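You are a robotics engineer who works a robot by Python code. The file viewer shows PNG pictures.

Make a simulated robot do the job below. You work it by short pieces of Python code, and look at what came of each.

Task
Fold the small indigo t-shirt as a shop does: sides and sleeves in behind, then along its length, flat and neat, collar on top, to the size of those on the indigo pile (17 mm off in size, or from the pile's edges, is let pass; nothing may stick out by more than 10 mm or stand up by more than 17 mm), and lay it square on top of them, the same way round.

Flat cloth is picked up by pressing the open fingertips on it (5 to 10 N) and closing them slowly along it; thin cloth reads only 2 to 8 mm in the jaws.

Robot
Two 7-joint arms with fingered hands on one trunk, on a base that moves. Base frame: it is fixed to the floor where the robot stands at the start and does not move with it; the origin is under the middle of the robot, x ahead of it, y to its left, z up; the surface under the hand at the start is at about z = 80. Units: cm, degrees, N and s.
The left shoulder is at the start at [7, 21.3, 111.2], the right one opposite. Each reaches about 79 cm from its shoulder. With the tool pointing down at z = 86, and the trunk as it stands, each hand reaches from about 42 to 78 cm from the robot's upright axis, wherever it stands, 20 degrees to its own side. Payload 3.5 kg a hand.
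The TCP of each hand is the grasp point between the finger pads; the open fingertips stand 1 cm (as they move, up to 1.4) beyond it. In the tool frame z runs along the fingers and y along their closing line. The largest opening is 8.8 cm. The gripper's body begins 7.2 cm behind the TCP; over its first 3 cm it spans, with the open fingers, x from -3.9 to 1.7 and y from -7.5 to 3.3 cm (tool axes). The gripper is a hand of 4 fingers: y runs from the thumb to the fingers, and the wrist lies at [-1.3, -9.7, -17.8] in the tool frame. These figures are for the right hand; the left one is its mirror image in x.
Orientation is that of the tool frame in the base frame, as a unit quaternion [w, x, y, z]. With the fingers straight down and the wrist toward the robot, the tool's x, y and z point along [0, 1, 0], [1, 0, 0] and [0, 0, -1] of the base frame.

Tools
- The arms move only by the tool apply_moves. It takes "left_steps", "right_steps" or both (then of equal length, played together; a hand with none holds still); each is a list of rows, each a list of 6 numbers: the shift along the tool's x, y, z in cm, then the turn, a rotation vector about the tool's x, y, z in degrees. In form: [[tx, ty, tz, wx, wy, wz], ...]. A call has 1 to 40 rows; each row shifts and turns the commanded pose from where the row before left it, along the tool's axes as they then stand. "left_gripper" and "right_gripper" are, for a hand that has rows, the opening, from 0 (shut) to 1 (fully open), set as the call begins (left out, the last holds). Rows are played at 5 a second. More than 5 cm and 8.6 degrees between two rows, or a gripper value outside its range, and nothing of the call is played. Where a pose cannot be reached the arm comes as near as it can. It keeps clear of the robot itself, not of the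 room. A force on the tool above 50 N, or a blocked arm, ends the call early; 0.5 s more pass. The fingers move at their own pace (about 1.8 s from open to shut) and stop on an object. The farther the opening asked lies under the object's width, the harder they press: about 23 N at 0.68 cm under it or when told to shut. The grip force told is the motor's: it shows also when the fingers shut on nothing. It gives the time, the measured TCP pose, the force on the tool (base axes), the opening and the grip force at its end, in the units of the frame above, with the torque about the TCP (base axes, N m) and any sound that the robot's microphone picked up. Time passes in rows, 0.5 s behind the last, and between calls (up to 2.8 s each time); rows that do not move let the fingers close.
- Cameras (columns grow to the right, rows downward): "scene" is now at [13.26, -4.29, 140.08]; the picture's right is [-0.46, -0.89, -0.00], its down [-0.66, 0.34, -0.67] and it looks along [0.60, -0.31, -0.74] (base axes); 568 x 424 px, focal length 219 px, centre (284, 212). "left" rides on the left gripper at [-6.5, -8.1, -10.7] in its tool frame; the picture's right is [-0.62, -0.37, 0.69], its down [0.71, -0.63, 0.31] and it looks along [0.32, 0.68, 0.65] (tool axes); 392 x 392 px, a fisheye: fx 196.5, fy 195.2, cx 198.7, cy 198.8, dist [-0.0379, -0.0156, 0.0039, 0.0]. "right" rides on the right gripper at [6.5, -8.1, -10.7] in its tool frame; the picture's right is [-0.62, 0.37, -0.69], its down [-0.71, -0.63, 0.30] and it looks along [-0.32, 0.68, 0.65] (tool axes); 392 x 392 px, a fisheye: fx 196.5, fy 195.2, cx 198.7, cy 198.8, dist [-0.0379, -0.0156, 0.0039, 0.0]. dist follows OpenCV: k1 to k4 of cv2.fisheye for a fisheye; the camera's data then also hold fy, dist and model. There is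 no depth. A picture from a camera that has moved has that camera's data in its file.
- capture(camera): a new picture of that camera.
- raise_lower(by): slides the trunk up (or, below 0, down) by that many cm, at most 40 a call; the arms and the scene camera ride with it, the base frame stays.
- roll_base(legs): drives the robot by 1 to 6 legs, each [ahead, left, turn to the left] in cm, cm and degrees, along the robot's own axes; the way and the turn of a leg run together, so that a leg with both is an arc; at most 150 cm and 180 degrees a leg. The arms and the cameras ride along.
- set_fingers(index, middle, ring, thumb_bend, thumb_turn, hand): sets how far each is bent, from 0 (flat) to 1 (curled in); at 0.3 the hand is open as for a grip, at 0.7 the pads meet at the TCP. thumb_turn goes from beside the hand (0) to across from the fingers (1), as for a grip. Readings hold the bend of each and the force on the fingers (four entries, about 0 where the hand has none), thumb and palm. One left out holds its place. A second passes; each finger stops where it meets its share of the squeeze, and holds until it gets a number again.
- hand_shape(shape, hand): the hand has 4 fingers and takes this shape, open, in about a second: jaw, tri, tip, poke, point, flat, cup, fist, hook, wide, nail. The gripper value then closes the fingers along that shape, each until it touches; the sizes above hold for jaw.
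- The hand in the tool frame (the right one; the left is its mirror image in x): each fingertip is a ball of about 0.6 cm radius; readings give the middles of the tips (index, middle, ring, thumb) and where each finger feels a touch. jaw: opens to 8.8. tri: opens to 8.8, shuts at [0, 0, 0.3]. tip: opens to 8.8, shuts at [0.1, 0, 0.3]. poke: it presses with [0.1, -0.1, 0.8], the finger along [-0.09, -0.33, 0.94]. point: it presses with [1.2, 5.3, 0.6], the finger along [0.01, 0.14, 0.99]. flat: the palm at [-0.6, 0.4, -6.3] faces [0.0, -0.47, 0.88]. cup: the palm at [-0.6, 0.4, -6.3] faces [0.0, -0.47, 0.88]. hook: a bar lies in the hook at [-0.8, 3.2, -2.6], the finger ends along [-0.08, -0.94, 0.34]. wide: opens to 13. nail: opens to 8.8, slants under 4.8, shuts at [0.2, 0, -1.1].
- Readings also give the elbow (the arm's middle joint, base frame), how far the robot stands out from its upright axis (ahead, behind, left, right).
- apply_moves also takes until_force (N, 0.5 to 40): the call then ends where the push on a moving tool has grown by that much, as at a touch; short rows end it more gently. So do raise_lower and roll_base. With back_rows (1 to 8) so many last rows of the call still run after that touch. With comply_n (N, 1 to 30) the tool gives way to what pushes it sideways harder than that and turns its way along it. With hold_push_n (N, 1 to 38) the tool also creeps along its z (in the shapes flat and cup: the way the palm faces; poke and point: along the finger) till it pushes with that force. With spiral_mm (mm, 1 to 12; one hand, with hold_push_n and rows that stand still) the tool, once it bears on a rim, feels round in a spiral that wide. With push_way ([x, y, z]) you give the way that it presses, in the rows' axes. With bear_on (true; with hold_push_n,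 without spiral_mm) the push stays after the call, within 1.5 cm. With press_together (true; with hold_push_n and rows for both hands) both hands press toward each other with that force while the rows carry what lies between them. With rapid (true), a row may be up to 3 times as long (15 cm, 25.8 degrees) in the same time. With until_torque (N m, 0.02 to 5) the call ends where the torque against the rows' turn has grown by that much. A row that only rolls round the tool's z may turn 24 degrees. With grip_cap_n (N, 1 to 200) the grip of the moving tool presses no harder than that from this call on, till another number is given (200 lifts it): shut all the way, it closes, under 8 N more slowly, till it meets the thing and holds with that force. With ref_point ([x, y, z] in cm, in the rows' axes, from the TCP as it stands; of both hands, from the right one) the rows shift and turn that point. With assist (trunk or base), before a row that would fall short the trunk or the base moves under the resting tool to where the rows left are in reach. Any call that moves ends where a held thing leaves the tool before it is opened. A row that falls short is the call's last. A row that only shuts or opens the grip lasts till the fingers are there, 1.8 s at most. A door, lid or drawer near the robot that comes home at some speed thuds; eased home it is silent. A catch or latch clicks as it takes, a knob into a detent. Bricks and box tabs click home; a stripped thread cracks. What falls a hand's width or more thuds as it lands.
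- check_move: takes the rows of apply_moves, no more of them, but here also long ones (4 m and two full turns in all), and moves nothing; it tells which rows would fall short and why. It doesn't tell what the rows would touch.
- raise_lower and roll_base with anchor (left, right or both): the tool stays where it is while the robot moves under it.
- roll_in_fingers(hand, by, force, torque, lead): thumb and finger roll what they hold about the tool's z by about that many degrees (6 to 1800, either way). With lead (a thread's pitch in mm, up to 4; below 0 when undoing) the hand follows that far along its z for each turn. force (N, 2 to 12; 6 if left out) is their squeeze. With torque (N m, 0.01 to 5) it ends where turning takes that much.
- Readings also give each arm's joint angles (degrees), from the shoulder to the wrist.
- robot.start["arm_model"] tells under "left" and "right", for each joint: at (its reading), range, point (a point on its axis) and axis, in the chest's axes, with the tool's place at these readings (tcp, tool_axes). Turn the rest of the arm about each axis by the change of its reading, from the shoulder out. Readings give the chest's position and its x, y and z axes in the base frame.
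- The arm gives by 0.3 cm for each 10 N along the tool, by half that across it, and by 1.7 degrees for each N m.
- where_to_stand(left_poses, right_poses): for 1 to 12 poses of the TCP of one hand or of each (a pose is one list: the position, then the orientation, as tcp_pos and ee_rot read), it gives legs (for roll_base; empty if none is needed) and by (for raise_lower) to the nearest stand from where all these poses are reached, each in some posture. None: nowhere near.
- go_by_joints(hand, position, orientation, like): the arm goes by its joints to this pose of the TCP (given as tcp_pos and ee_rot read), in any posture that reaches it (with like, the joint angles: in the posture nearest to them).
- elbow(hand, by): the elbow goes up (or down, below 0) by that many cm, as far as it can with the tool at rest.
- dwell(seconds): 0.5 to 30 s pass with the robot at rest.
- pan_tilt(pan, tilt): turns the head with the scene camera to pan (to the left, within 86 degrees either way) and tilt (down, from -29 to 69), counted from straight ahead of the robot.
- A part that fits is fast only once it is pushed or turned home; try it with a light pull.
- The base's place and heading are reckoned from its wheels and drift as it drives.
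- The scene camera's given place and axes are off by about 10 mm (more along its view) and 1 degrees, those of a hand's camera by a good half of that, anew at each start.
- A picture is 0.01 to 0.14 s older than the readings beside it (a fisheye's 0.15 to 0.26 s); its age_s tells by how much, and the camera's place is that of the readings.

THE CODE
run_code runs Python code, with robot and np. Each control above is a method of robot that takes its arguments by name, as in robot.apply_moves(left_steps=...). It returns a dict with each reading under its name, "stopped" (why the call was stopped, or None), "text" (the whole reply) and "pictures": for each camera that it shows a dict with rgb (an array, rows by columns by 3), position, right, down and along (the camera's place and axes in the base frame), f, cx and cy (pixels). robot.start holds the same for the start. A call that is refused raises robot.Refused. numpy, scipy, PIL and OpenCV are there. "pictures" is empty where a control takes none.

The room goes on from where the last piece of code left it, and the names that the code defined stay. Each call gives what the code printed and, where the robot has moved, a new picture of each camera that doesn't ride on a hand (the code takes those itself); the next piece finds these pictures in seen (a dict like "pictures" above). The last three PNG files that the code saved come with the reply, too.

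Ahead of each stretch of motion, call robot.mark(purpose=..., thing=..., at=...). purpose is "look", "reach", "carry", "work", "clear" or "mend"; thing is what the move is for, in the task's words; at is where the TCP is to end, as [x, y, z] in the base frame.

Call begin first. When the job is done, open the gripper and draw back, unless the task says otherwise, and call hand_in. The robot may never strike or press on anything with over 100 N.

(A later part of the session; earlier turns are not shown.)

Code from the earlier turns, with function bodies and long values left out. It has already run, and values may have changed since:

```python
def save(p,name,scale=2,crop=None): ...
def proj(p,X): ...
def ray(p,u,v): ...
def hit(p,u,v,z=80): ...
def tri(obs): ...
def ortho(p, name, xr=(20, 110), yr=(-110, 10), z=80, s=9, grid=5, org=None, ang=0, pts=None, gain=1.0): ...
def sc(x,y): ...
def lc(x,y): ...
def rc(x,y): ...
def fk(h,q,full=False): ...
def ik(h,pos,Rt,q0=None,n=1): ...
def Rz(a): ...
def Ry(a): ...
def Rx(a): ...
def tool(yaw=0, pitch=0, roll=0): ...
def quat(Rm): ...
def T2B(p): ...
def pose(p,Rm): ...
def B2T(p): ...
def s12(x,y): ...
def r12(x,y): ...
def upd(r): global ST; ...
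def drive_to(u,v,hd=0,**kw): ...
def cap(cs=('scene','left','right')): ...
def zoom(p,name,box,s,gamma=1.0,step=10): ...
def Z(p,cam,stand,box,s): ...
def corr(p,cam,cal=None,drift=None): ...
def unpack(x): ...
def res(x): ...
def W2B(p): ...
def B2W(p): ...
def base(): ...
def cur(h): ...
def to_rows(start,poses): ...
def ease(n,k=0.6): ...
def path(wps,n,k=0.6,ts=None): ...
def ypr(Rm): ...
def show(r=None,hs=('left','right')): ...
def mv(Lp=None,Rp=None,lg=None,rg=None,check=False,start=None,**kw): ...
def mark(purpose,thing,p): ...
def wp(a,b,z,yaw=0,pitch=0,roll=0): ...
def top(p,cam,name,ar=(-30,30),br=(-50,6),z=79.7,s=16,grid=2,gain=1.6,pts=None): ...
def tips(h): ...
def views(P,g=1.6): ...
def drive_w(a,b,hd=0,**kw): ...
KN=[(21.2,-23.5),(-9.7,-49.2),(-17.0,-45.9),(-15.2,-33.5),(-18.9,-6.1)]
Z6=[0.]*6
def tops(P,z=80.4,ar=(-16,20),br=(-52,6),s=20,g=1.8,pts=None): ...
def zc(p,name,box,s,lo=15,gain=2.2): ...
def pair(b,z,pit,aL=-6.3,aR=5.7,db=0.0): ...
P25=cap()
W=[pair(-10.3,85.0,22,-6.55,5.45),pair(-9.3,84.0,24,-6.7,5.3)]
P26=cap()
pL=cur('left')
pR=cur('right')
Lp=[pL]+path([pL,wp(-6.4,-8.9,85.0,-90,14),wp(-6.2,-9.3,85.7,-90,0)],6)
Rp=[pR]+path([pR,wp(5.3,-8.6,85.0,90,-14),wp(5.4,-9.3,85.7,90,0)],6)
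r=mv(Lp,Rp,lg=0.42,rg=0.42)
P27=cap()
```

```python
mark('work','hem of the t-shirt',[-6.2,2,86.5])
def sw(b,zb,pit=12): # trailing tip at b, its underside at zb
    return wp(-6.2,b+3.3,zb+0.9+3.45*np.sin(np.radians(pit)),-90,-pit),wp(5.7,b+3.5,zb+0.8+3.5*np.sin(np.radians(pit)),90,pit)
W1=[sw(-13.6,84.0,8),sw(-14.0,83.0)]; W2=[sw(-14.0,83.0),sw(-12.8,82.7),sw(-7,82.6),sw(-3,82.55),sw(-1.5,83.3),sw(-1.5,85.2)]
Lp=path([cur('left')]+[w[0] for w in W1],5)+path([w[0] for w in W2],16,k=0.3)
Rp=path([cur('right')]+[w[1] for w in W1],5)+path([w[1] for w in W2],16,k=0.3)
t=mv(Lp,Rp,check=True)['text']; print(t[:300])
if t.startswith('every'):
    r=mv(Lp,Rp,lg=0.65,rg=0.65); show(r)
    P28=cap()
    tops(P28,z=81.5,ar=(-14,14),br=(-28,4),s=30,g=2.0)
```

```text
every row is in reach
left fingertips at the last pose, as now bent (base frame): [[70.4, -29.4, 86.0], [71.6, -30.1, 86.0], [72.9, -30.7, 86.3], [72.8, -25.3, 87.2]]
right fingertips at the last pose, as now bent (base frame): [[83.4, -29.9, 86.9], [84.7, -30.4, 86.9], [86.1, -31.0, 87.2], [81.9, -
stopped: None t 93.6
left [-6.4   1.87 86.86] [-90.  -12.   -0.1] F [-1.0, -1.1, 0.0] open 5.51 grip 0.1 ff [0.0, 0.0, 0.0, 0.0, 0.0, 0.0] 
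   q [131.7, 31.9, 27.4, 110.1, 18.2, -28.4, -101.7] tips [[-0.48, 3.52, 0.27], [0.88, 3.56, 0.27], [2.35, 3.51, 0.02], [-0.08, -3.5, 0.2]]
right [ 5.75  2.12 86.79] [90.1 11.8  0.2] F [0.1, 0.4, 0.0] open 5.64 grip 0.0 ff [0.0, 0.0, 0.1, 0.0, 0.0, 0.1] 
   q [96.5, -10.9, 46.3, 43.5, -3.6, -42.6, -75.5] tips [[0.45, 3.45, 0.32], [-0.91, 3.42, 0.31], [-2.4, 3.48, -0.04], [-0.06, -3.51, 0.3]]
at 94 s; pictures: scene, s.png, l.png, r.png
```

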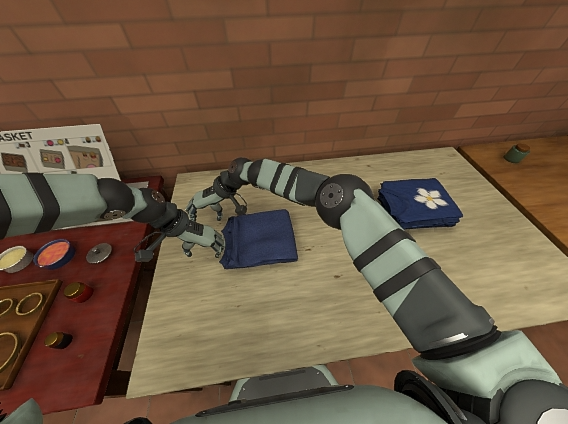

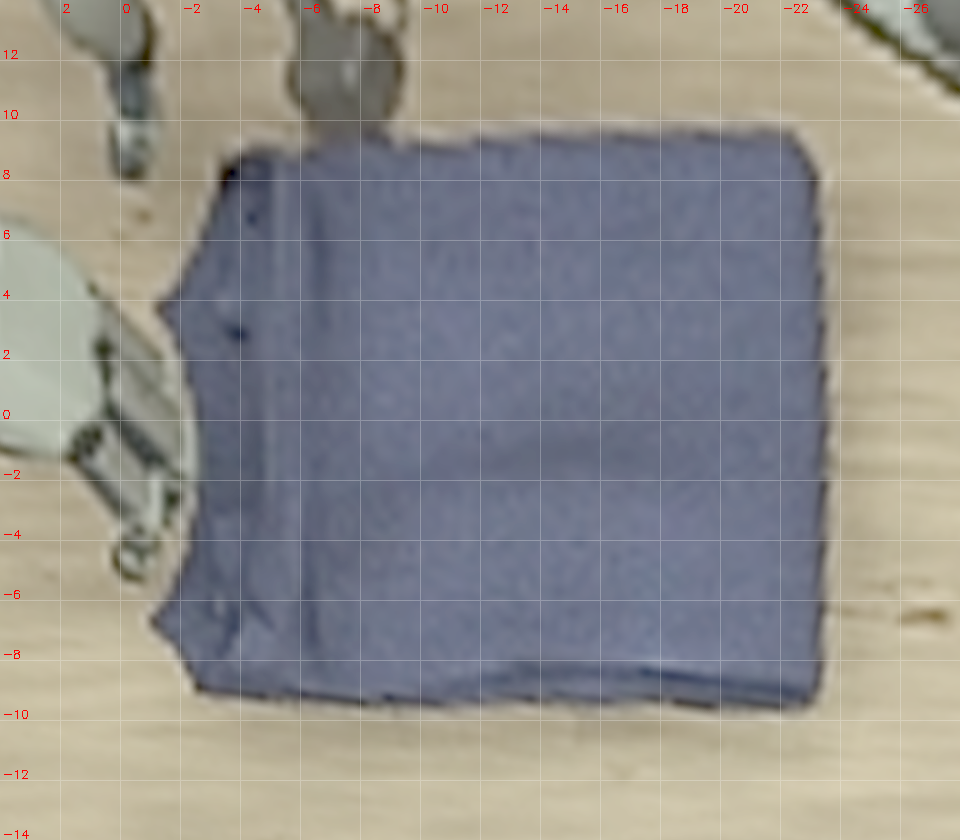

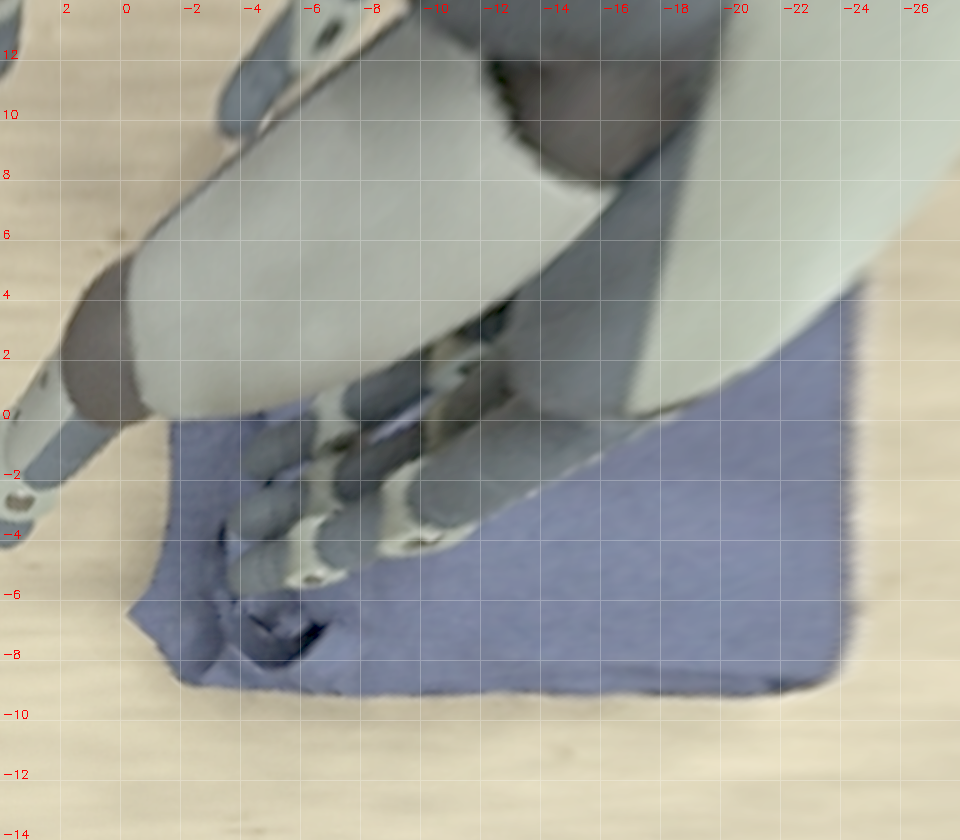

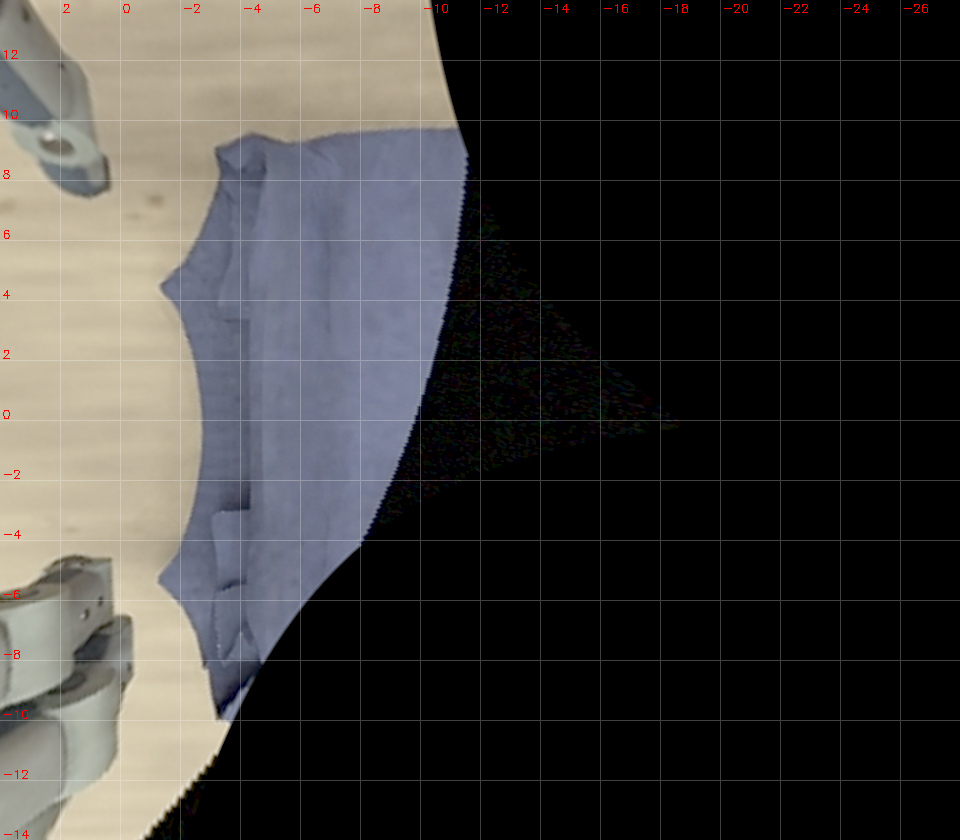

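```python
P28=cap()
zc(P28['right'],'r.png',(20,170,230,392),4.5,gain=2.0)
zc(P28['left'],'l.png',(130,130,290,270),7,gain=2.2)
zc(P28['scene'],'s.png',(210,200,310,280),11,gain=2.2)
for c in P28: print(c,B2W(corr(P28[c],c)['position']).round(1))
```

```text
scene [-36.5 -15.9 139.3]
left [-12.9   7.6  98.8]
right [-0.8 -8.4 95.5]
at 94 s; pictures: r.png, l.png, s.png
```

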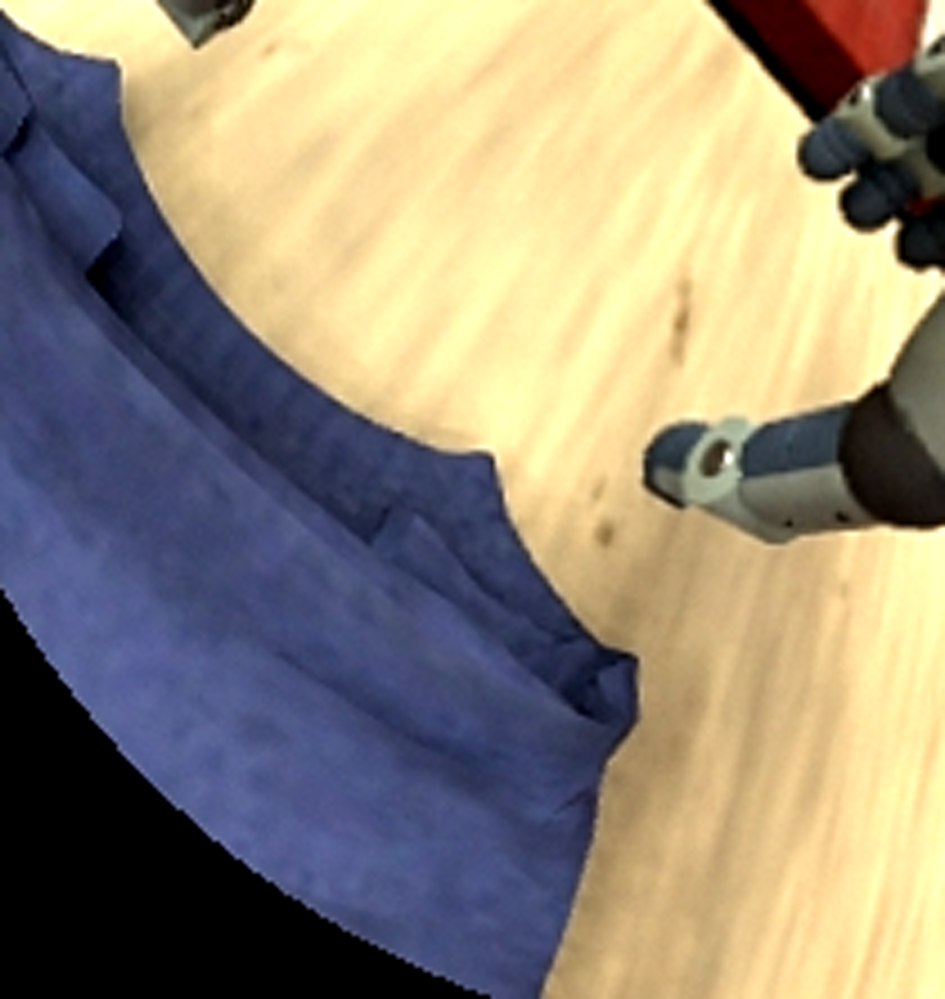

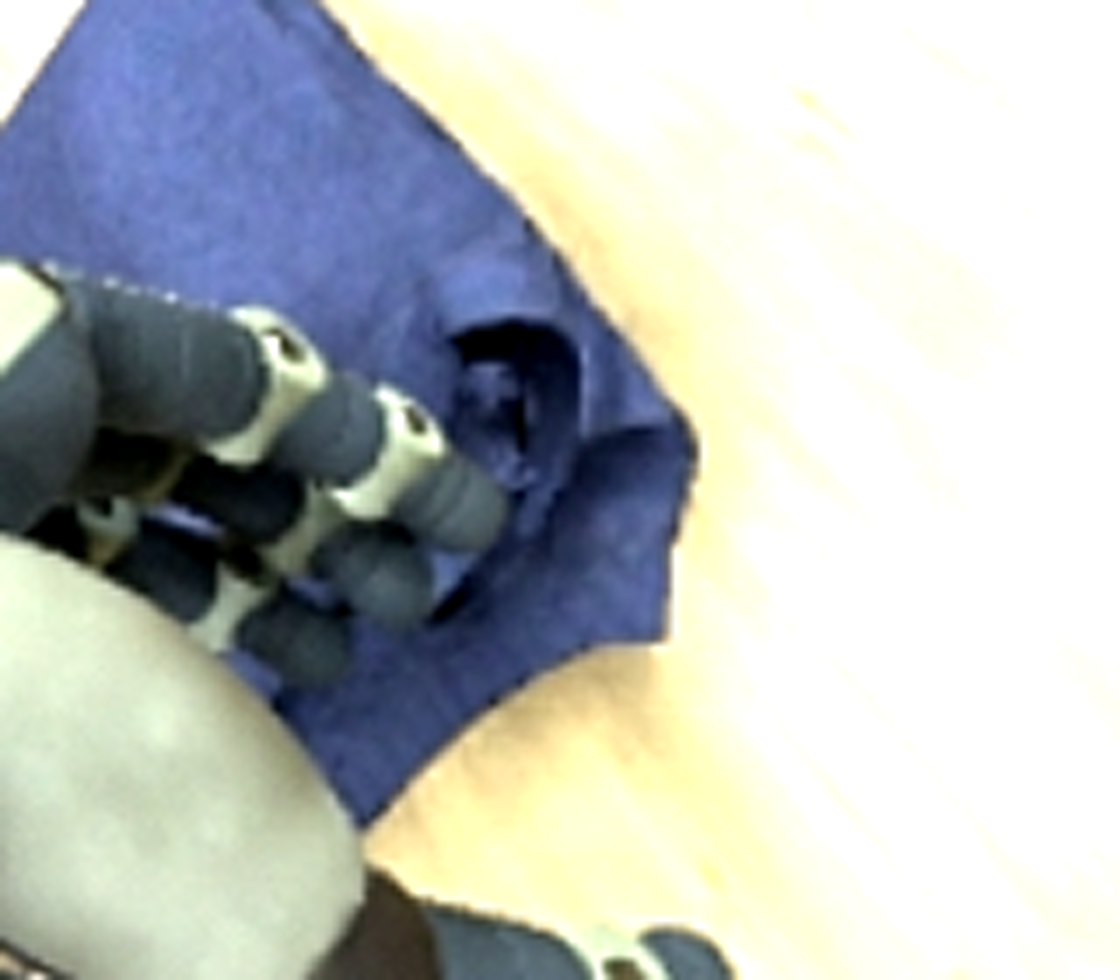

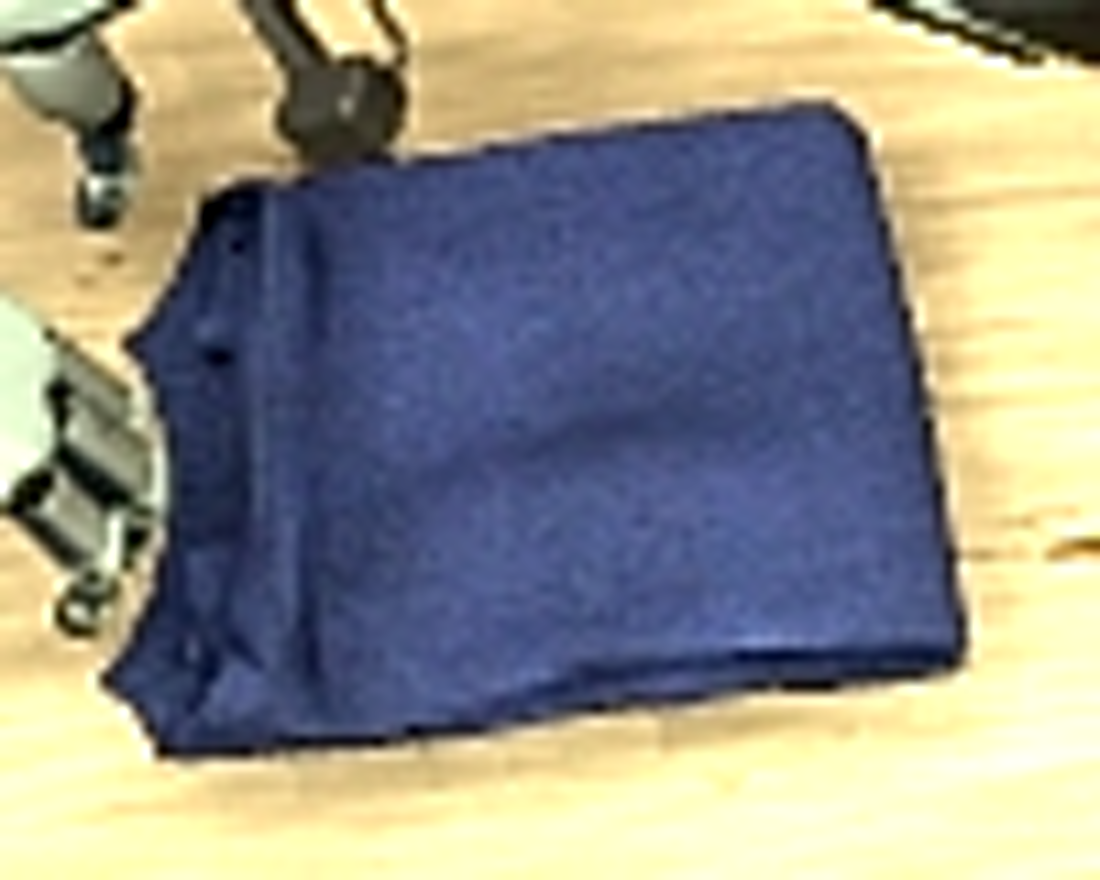

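```python
CX,CB=-0.1,-12.4
def spin(y0,y1,z,n): return [wp(CX,CB,z,y0+(y1-y0)*t) for t in np.arange(1,n+1)/n]
Rp=path([cur('right'),wp(5,-12,91,90,6),wp(-3,-30,92,90,0)],8)
for y0,y1 in [(0,-180),(10,-170),(20,-160),(30,-150),(-160,20),(-170,10)]:
    Lp=path([cur('left'),wp(-3,-6,89,(-90+y0)/2),wp(CX,CB,85,y0)],8)
    sp=spin(y0,y1,82.3,12)
    t=mv(Lp+[wp(CX,CB,82.3,y0)]+sp,Rp+[Rp[-1]]*13,check=True)['text']
    print(y0,y1,t.split('left fingertips')[0][:300])
```

```text
0 -180 every row is in reach

10 -170 every row is in reach

20 -160 every row is in reach

30 -150 every row is in reach

-160 20 every row is in reach

-170 10 every row is in reach
at 94 s; pictures: scene
```

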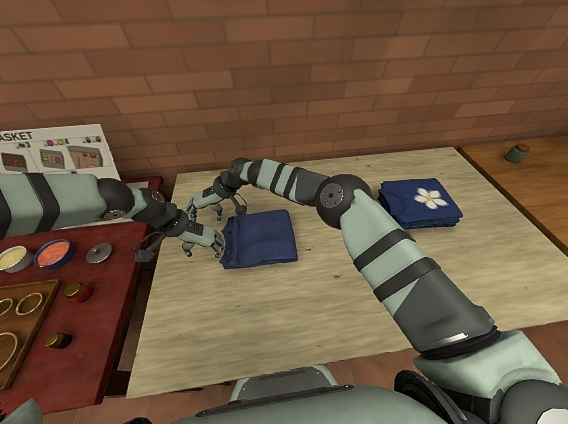

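```python
mark('reach','folded t-shirt',[CX,CB,82.4])
Y0=18
Rp=path([cur('right'),wp(5,-12,90,90,7),wp(-2,-31,90.5,90,0),wp(-5,-36,90,90,0)],18,k=0.3,ts=[0,0.3,0.75,1])
Lp=path([cur('left'),wp(-5.5,-0.5,88.2,-60,-8),wp(-2,-8.5,87.5,-10,-2),wp(CX,CB,85.2,Y0-3),wp(CX,CB,83.8,Y0)],18,k=0.1,ts=[0,0.27,0.66,0.9,1])
t=mv(Lp,Rp,check=True)['text']; print(t[:200])
r=mv(Lp,Rp,lg=1.0,rg=0.6); show(r)
r=upd(robot.apply_moves(left_steps=[[0,0,0.5,0,0,0]]+[Z6]*5,hold_push_n=5)); show(r,['left'])
P29=cap()
mark('work','folded t-shirt',[CX,CB,82.2])
rows=[[0,0,0,0,0,w] for w in [2,4,6,6,6,6,6,6,6,6,4,2]]
r=upd(robot.apply_moves(left_steps=rows,hold_push_n=5)); show(r,['left'])
P30=cap()
tops(P30,z=81.5,ar=(-17,17),br=(-30,6),s=26,g=2.0)
```

```text
every row is in reach
left fingertips at the last pose, as now bent (base frame): [[75.2, -44.0, 83.5], [75.3, -42.6, 83.5], [75.5, -41.2, 83.8], [68.3, -42.8, 83.6]]
right fingertips at the last pose
stopped: None t 98.3
left [ -0.15 -12.37  83.73] [18.  -0.1  0.1] F [0.1, -0.5, 0.2] open 8.77 grip 0.0 ff [0.0, 0.0, 0.0, 0.1, 0.0, 0.1] 
   q [117.8, -7.0, 48.2, 100.5, 61.2, 11.7, 32.3] tips [[-0.51, 4.82, 0.17], [0.94, 5.0, 0.34], [2.3, 5.15, 0.04], [-0.08, -5.01, 0.08]]
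right [ -4.95 -36.03  89.97] [89.9 -0.   0. ] F [0.0, -0.6, -0.3] open 5.2 grip 0.1 ff [0.0, 0.0, 0.1, 0.0, 0.0, 0.0] 
   q [137.2, 37.9, 14.2, 104.3, 1.8, -41.9, -104.4] tips [[0.55, 3.2, 0.26], [-0.9, 3.15, 0.29], [-2.22, 3.41, 0.01], [0.07, -3.27, 0.27]]
stopped: None t 100.0
left [ -0.1  -12.51  82.14] [18.   0.1  0.1] F [0.7, 1.3, 1.7] open 8.78 grip 0.0 ff [0.1, 0.1, 0.0, 0.0, 0.0, 0.0] 
   q [115.4, -8.0, 46.8, 99.3, 60.4, 13.3, 32.7] tips [[-0.51, 4.82, 0.17], [0.94, 5.0, 0.34], [2.3, 5.15, 0.04], [-0.08, -5.01, 0.08]]
stopped: None t 102.9
left [-3.000e-02 -1.243e+01  8.181e+01] [-41.9   0.2   0.1] F [0.1, 0.0, 3.8] open 7.46 grip 0.0 ff [0.1, 0.0, 0.0, 0.1, 0.0, 0.0] 
   q [118.5, 10.8, 32.3, 105.9, 9.0, 12.7, -43.4] tips [[-0.54, 4.74, 0.2], [0.94, 5.0, 0.34], [2.3, 5.15, 0.04], [-0.13, -4.6, 0.12]]
at 103 s; pictures: scene, s.png, l.png, r.png
```

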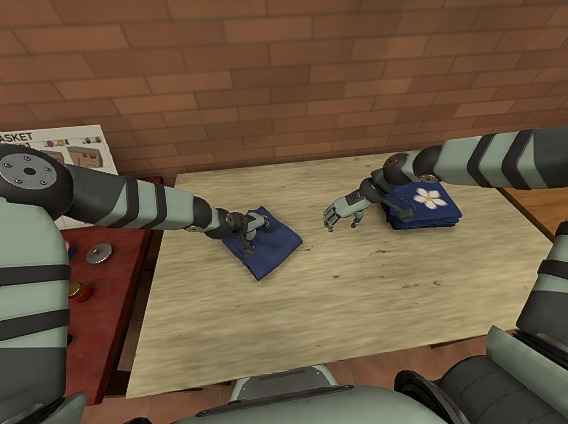

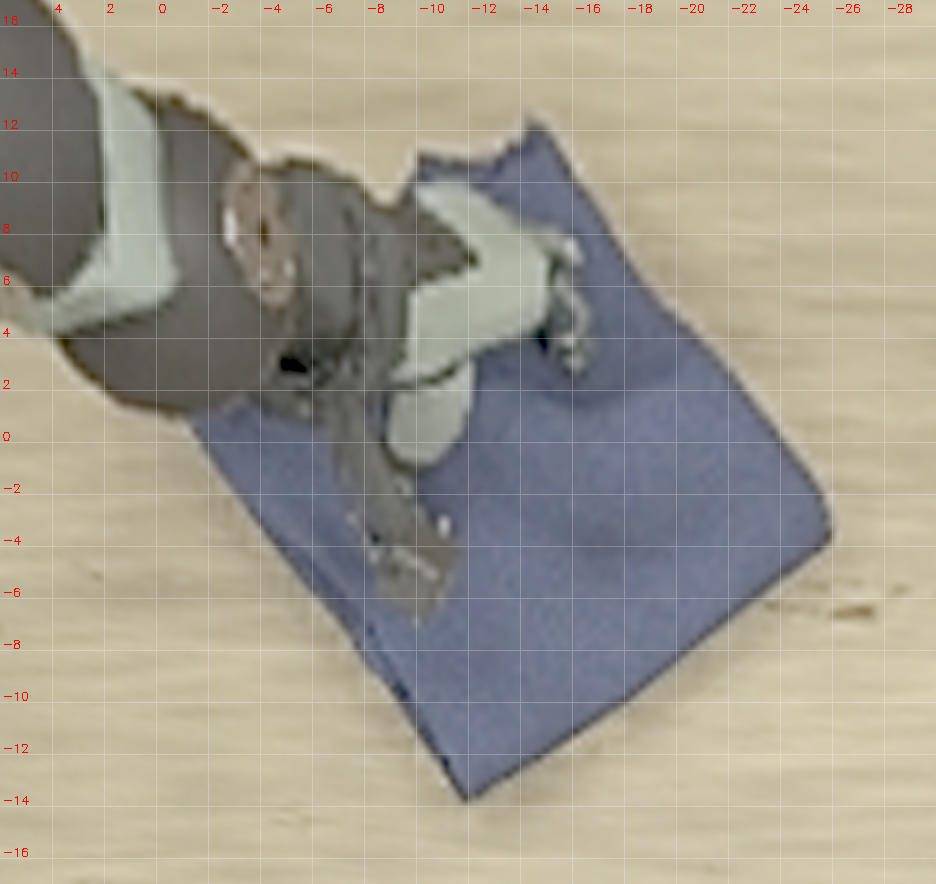

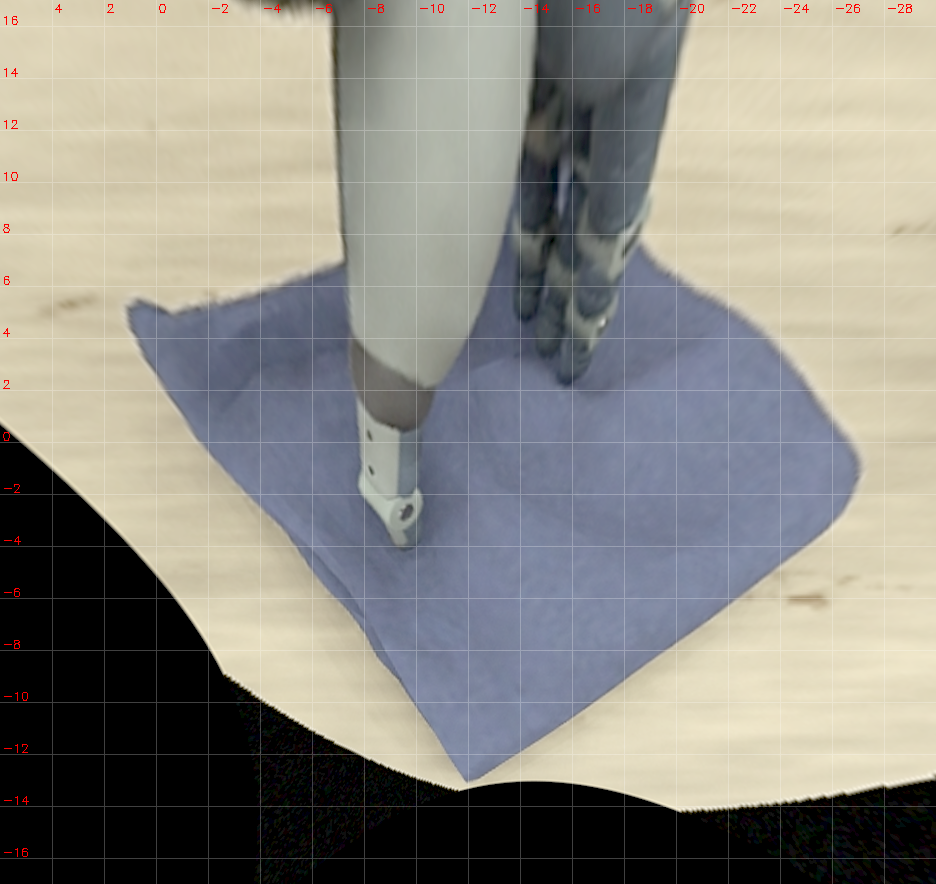

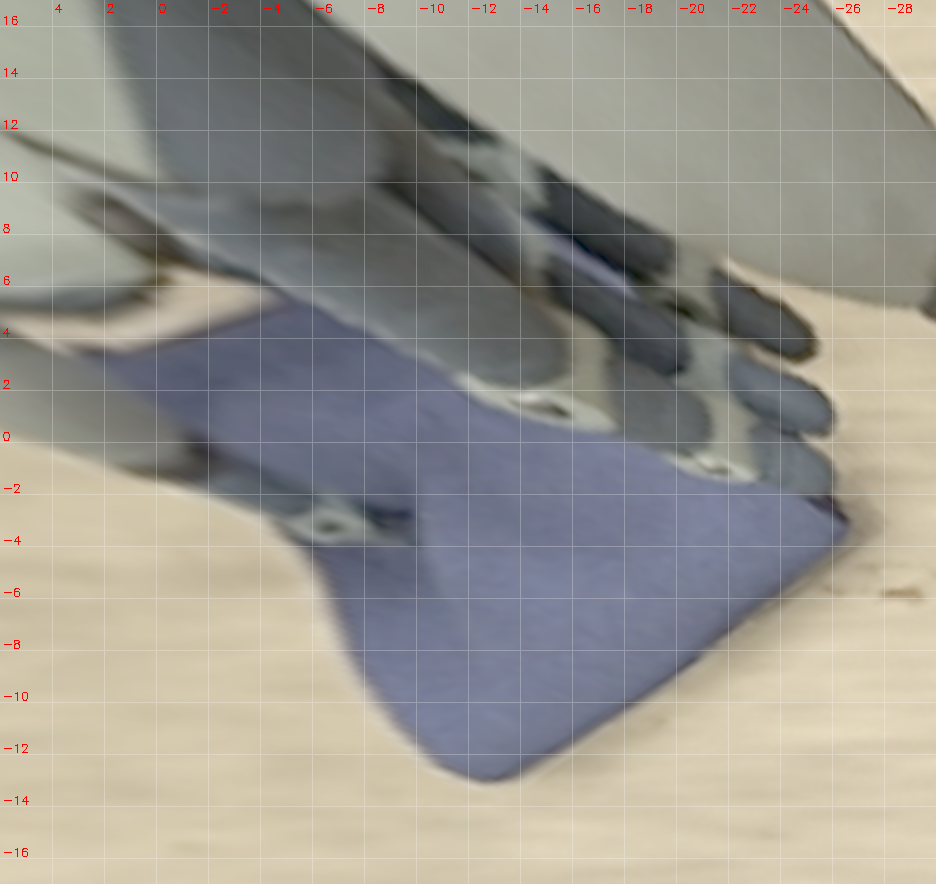

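```python
rows=[[0,0,0,0,0,w] for w in [2,4]+[6]*19+[4,2]]
r=upd(robot.apply_moves(left_steps=rows,hold_push_n=4.5)); show(r,['left'])
P31=cap()
tops(P31,z=81.5,ar=(-17,17),br=(-30,6),s=26,g=2.0)
```

```text
stopped: None t 110.6
left [ 2.000e-02 -1.242e+01  8.192e+01] [-1.679e+02  1.000e-01  3.000e-01] F [-0.1, -0.8, 5.5] open 7.44 grip 0.1 ff [0.1, 0.0, 0.0, 0.0, 0.1, 0.0] 
   q [94.3, -9.4, 18.9, 35.9, -29.7, -92.4, -121.6] tips [[-0.52, 4.09, 0.39], [0.94, 5.0, 0.34], [2.3, 5.15, 0.04], [-0.1, -4.54, 0.08]]
at 111 s; pictures: scene, s.png, l.png, r.png
```

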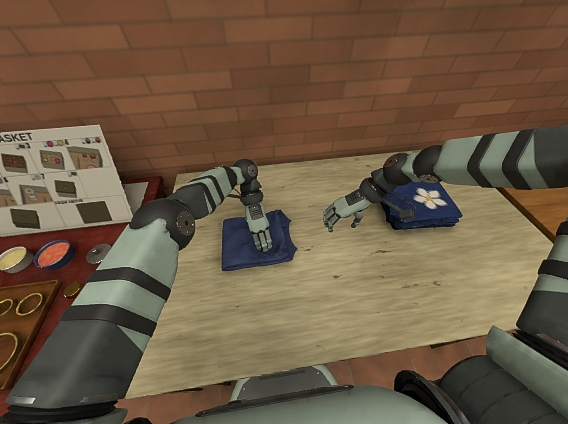

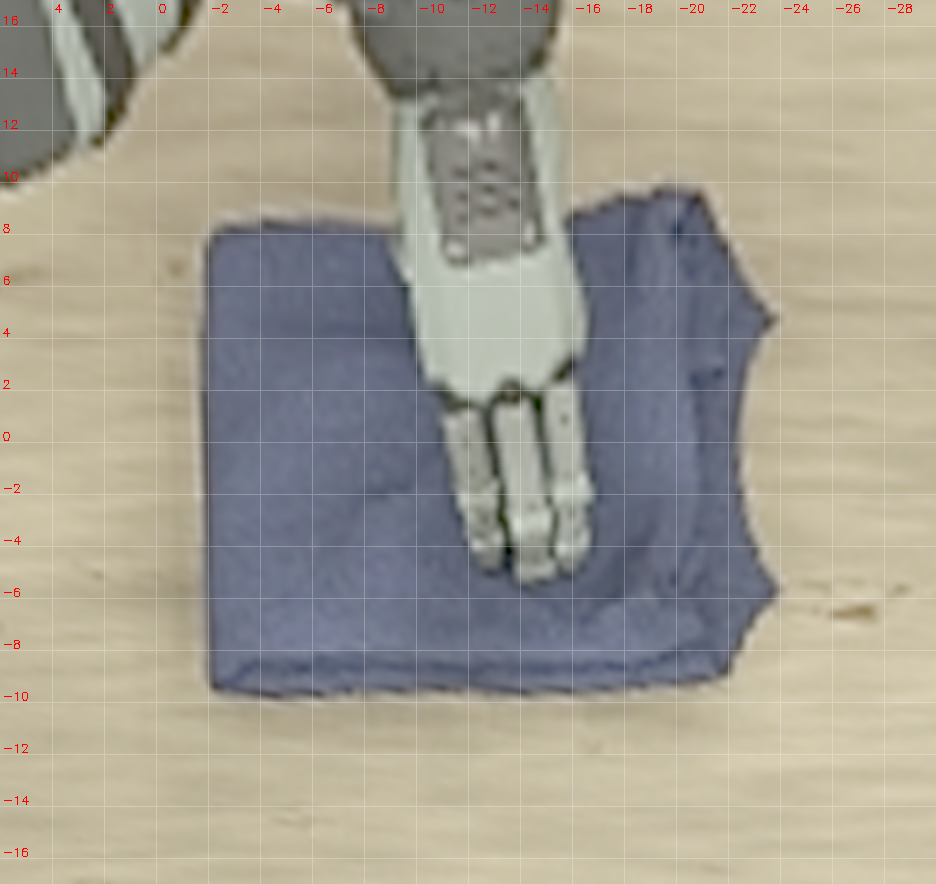

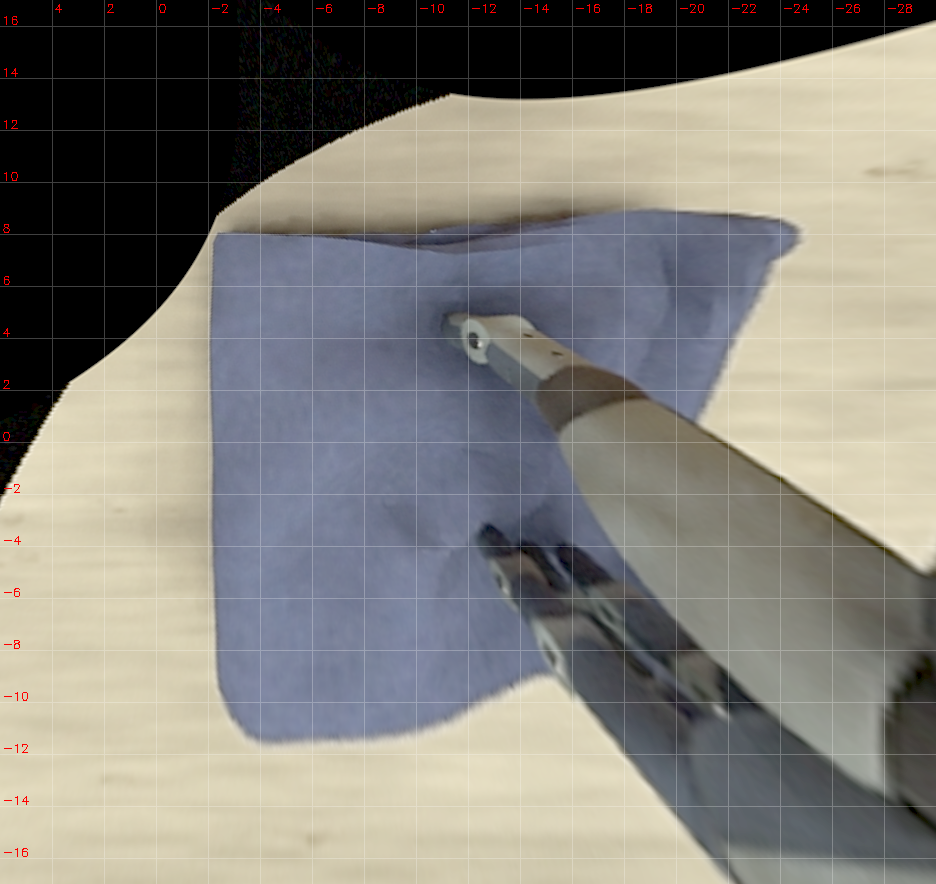

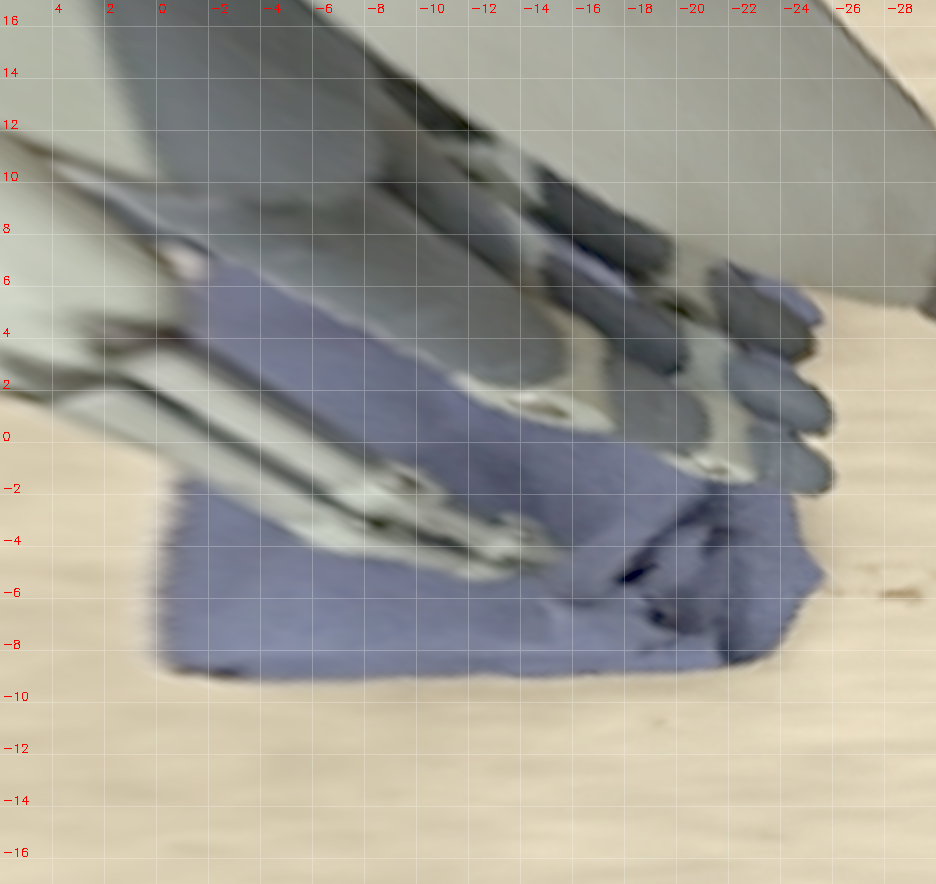

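```python
mark('reach','shoulders of the folded t-shirt',[5.2,-19.2,81.6])
Lp=path([cur('left'),wp(0.1,-12.5,85.0,-168),wp(3,-15,86.6,-130,-3),wp(5.2,-18.8,85.6,-93,-6),wp(5.2,-19.1,84.6,-90,-6)],17,k=0.2,ts=[0,0.2,0.55,0.88,1])
Rp=path([cur('right'),wp(-5.3,-33,89.6,90,1),wp(-6,-21,86.5,90,5),wp(-6.1,-19.3,84.6,90,6)],17,k=0.2,ts=[0,0.35,0.8,1])
t=mv(Lp,Rp,check=True)['text']; print(t[:200])
r=mv(Lp,Rp,lg=1.0,rg=0.52) if False else None
# lift with the fingers as they are, narrow them on the rest of the way
r=mv(Lp[:4],Rp[:4],rg=0.52)
r=mv(Lp[4:],Rp[4:],lg=0.52,start={'left':Lp[3],'right':Rp[3]}); show(r)
P32=cap()
tops(P32,z=81.0,ar=(-14,14),br=(-30,2),s=30,g=2.0,pts=tips('left')+tips('right'))
```

```text
every row is in reach
left fingertips at the last pose, as now bent (base frame): [[71.7, -54.9, 83.4], [72.6, -56.3, 83.4], [73.8, -57.0, 83.8], [75.5, -47.3, 84.8]]
right fingertips at the last pose
stopped: None t 115.7
left [  5.07 -19.21  84.32] [-90.3  -6.5   0. ] F [-0.4, -0.2, 0.4] open 4.54 grip 0.0 ff [0.1, 0.1, 0.0, 0.1, 0.0, 0.0] 
   q [109.7, -4.7, 29.1, 63.0, -5.4, -41.1, -73.3] tips [[-0.48, 2.79, 0.25], [0.87, 2.91, 0.31], [2.33, 2.98, 0.03], [-0.05, -2.94, 0.2]]
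right [ -6.12 -19.27  84.57] [90.1  6.   0.1] F [0.1, -0.2, 0.0] open 4.57 grip 0.1 ff [0.1, 0.0, 0.1, 0.1, 0.0, 0.1] 
   q [118.8, 24.5, 31.6, 106.2, -4.1, -20.9, -92.0] tips [[0.51, 2.85, 0.27], [-0.96, 2.9, 0.36], [-2.27, 2.84, 0.01], [0.04, -2.91, 0.3]]
at 116 s; pictures: scene, s.png, l.png, r.png
```

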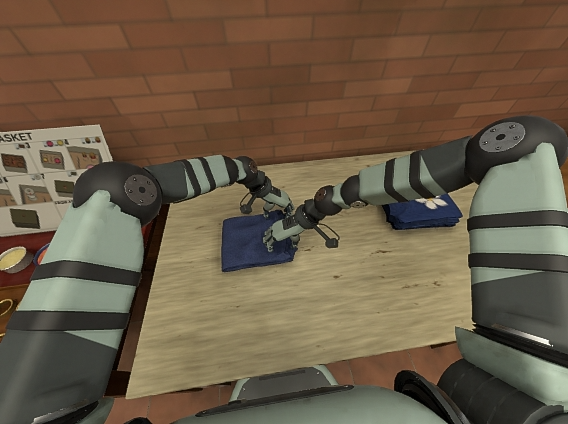

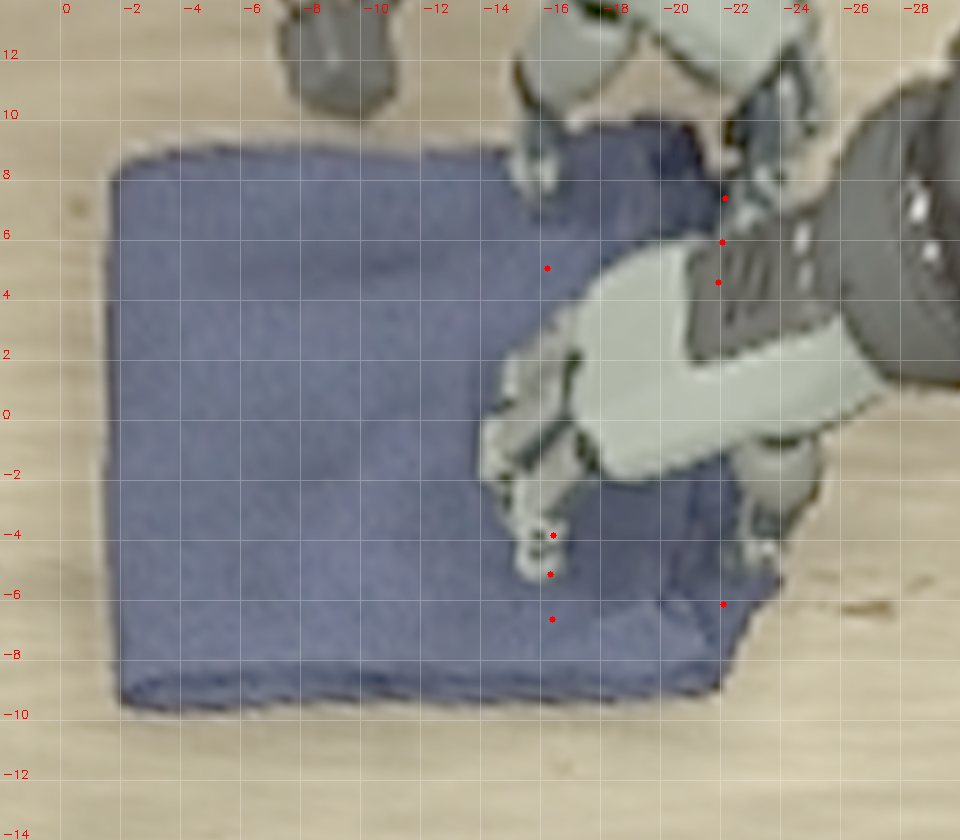

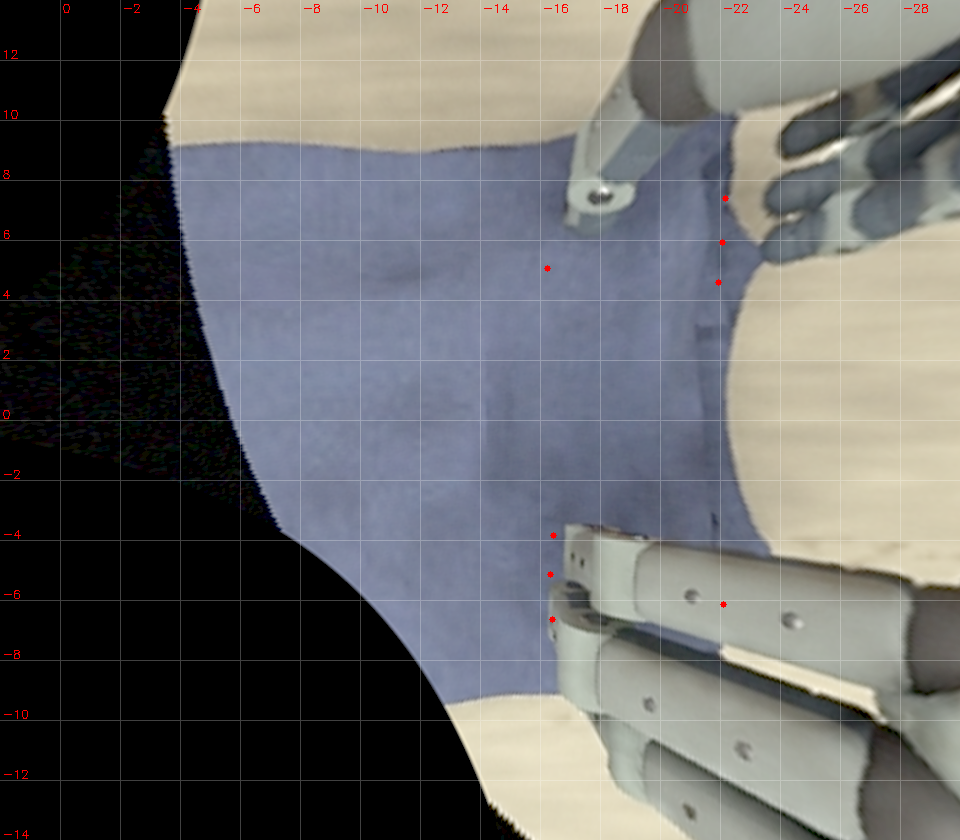

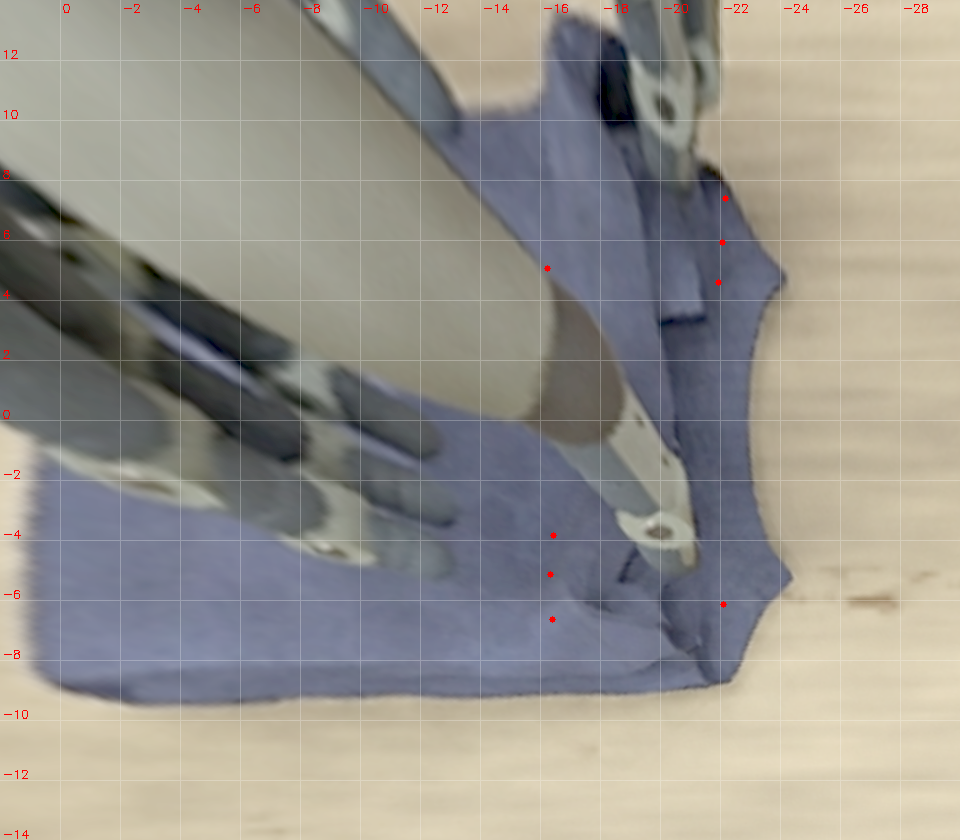

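```python
Lp=path([cur('left'),wp(5.3,-18.95,82.5,-90,-6)],4,k=0.3); Rp=path([cur('right'),wp(-6.1,-19.15,82.5,90,6)],4,k=0.3)
r=mv(Lp,Rp)
rows=[[0,0,0.3,0,0,0]]+[Z6]*6
r=upd(robot.apply_moves(left_steps=rows,right_steps=rows,hold_push_n=8.5)); show(r)
P33=cap()
zc(P33['right'],'r.png',(60,130,280,350),4.5,gain=2.0)
zc(P33['left'],'l.png',(120,130,340,350),4.5,gain=2.0)
```

```text
stopped: None t 118.8
left [  5.39 -18.77  81.6 ] [-89.8  -5.6   0.1] F [-1.9, -0.3, 7.8] open 4.55 grip 0.0 ff [0.0, 0.0, 0.0, 0.0, 0.1, 0.0] 
   q [104.9, -4.8, 27.9, 59.8, -6.6, -39.9, -74.5] tips [[-0.51, 2.94, 0.33], [0.89, 2.88, 0.35], [2.34, 2.93, -0.01], [-0.03, -3.03, 0.16]]
right [ -6.03 -18.9   81.35] [90.2  6.  -0.3] F [-1.1, -1.0, 9.8] open 4.57 grip 0.1 ff [0.0, 0.0, 0.0, 0.1, 0.0, 0.1] 
   q [113.4, 22.8, 30.9, 103.2, -6.1, -18.9, -94.1] tips [[0.43, 2.82, 0.29], [-0.92, 2.79, 0.26], [-2.27, 2.84, 0.01], [-0.03, -3.03, 0.37]]
at 119 s; pictures: scene, r.png, l.png
```

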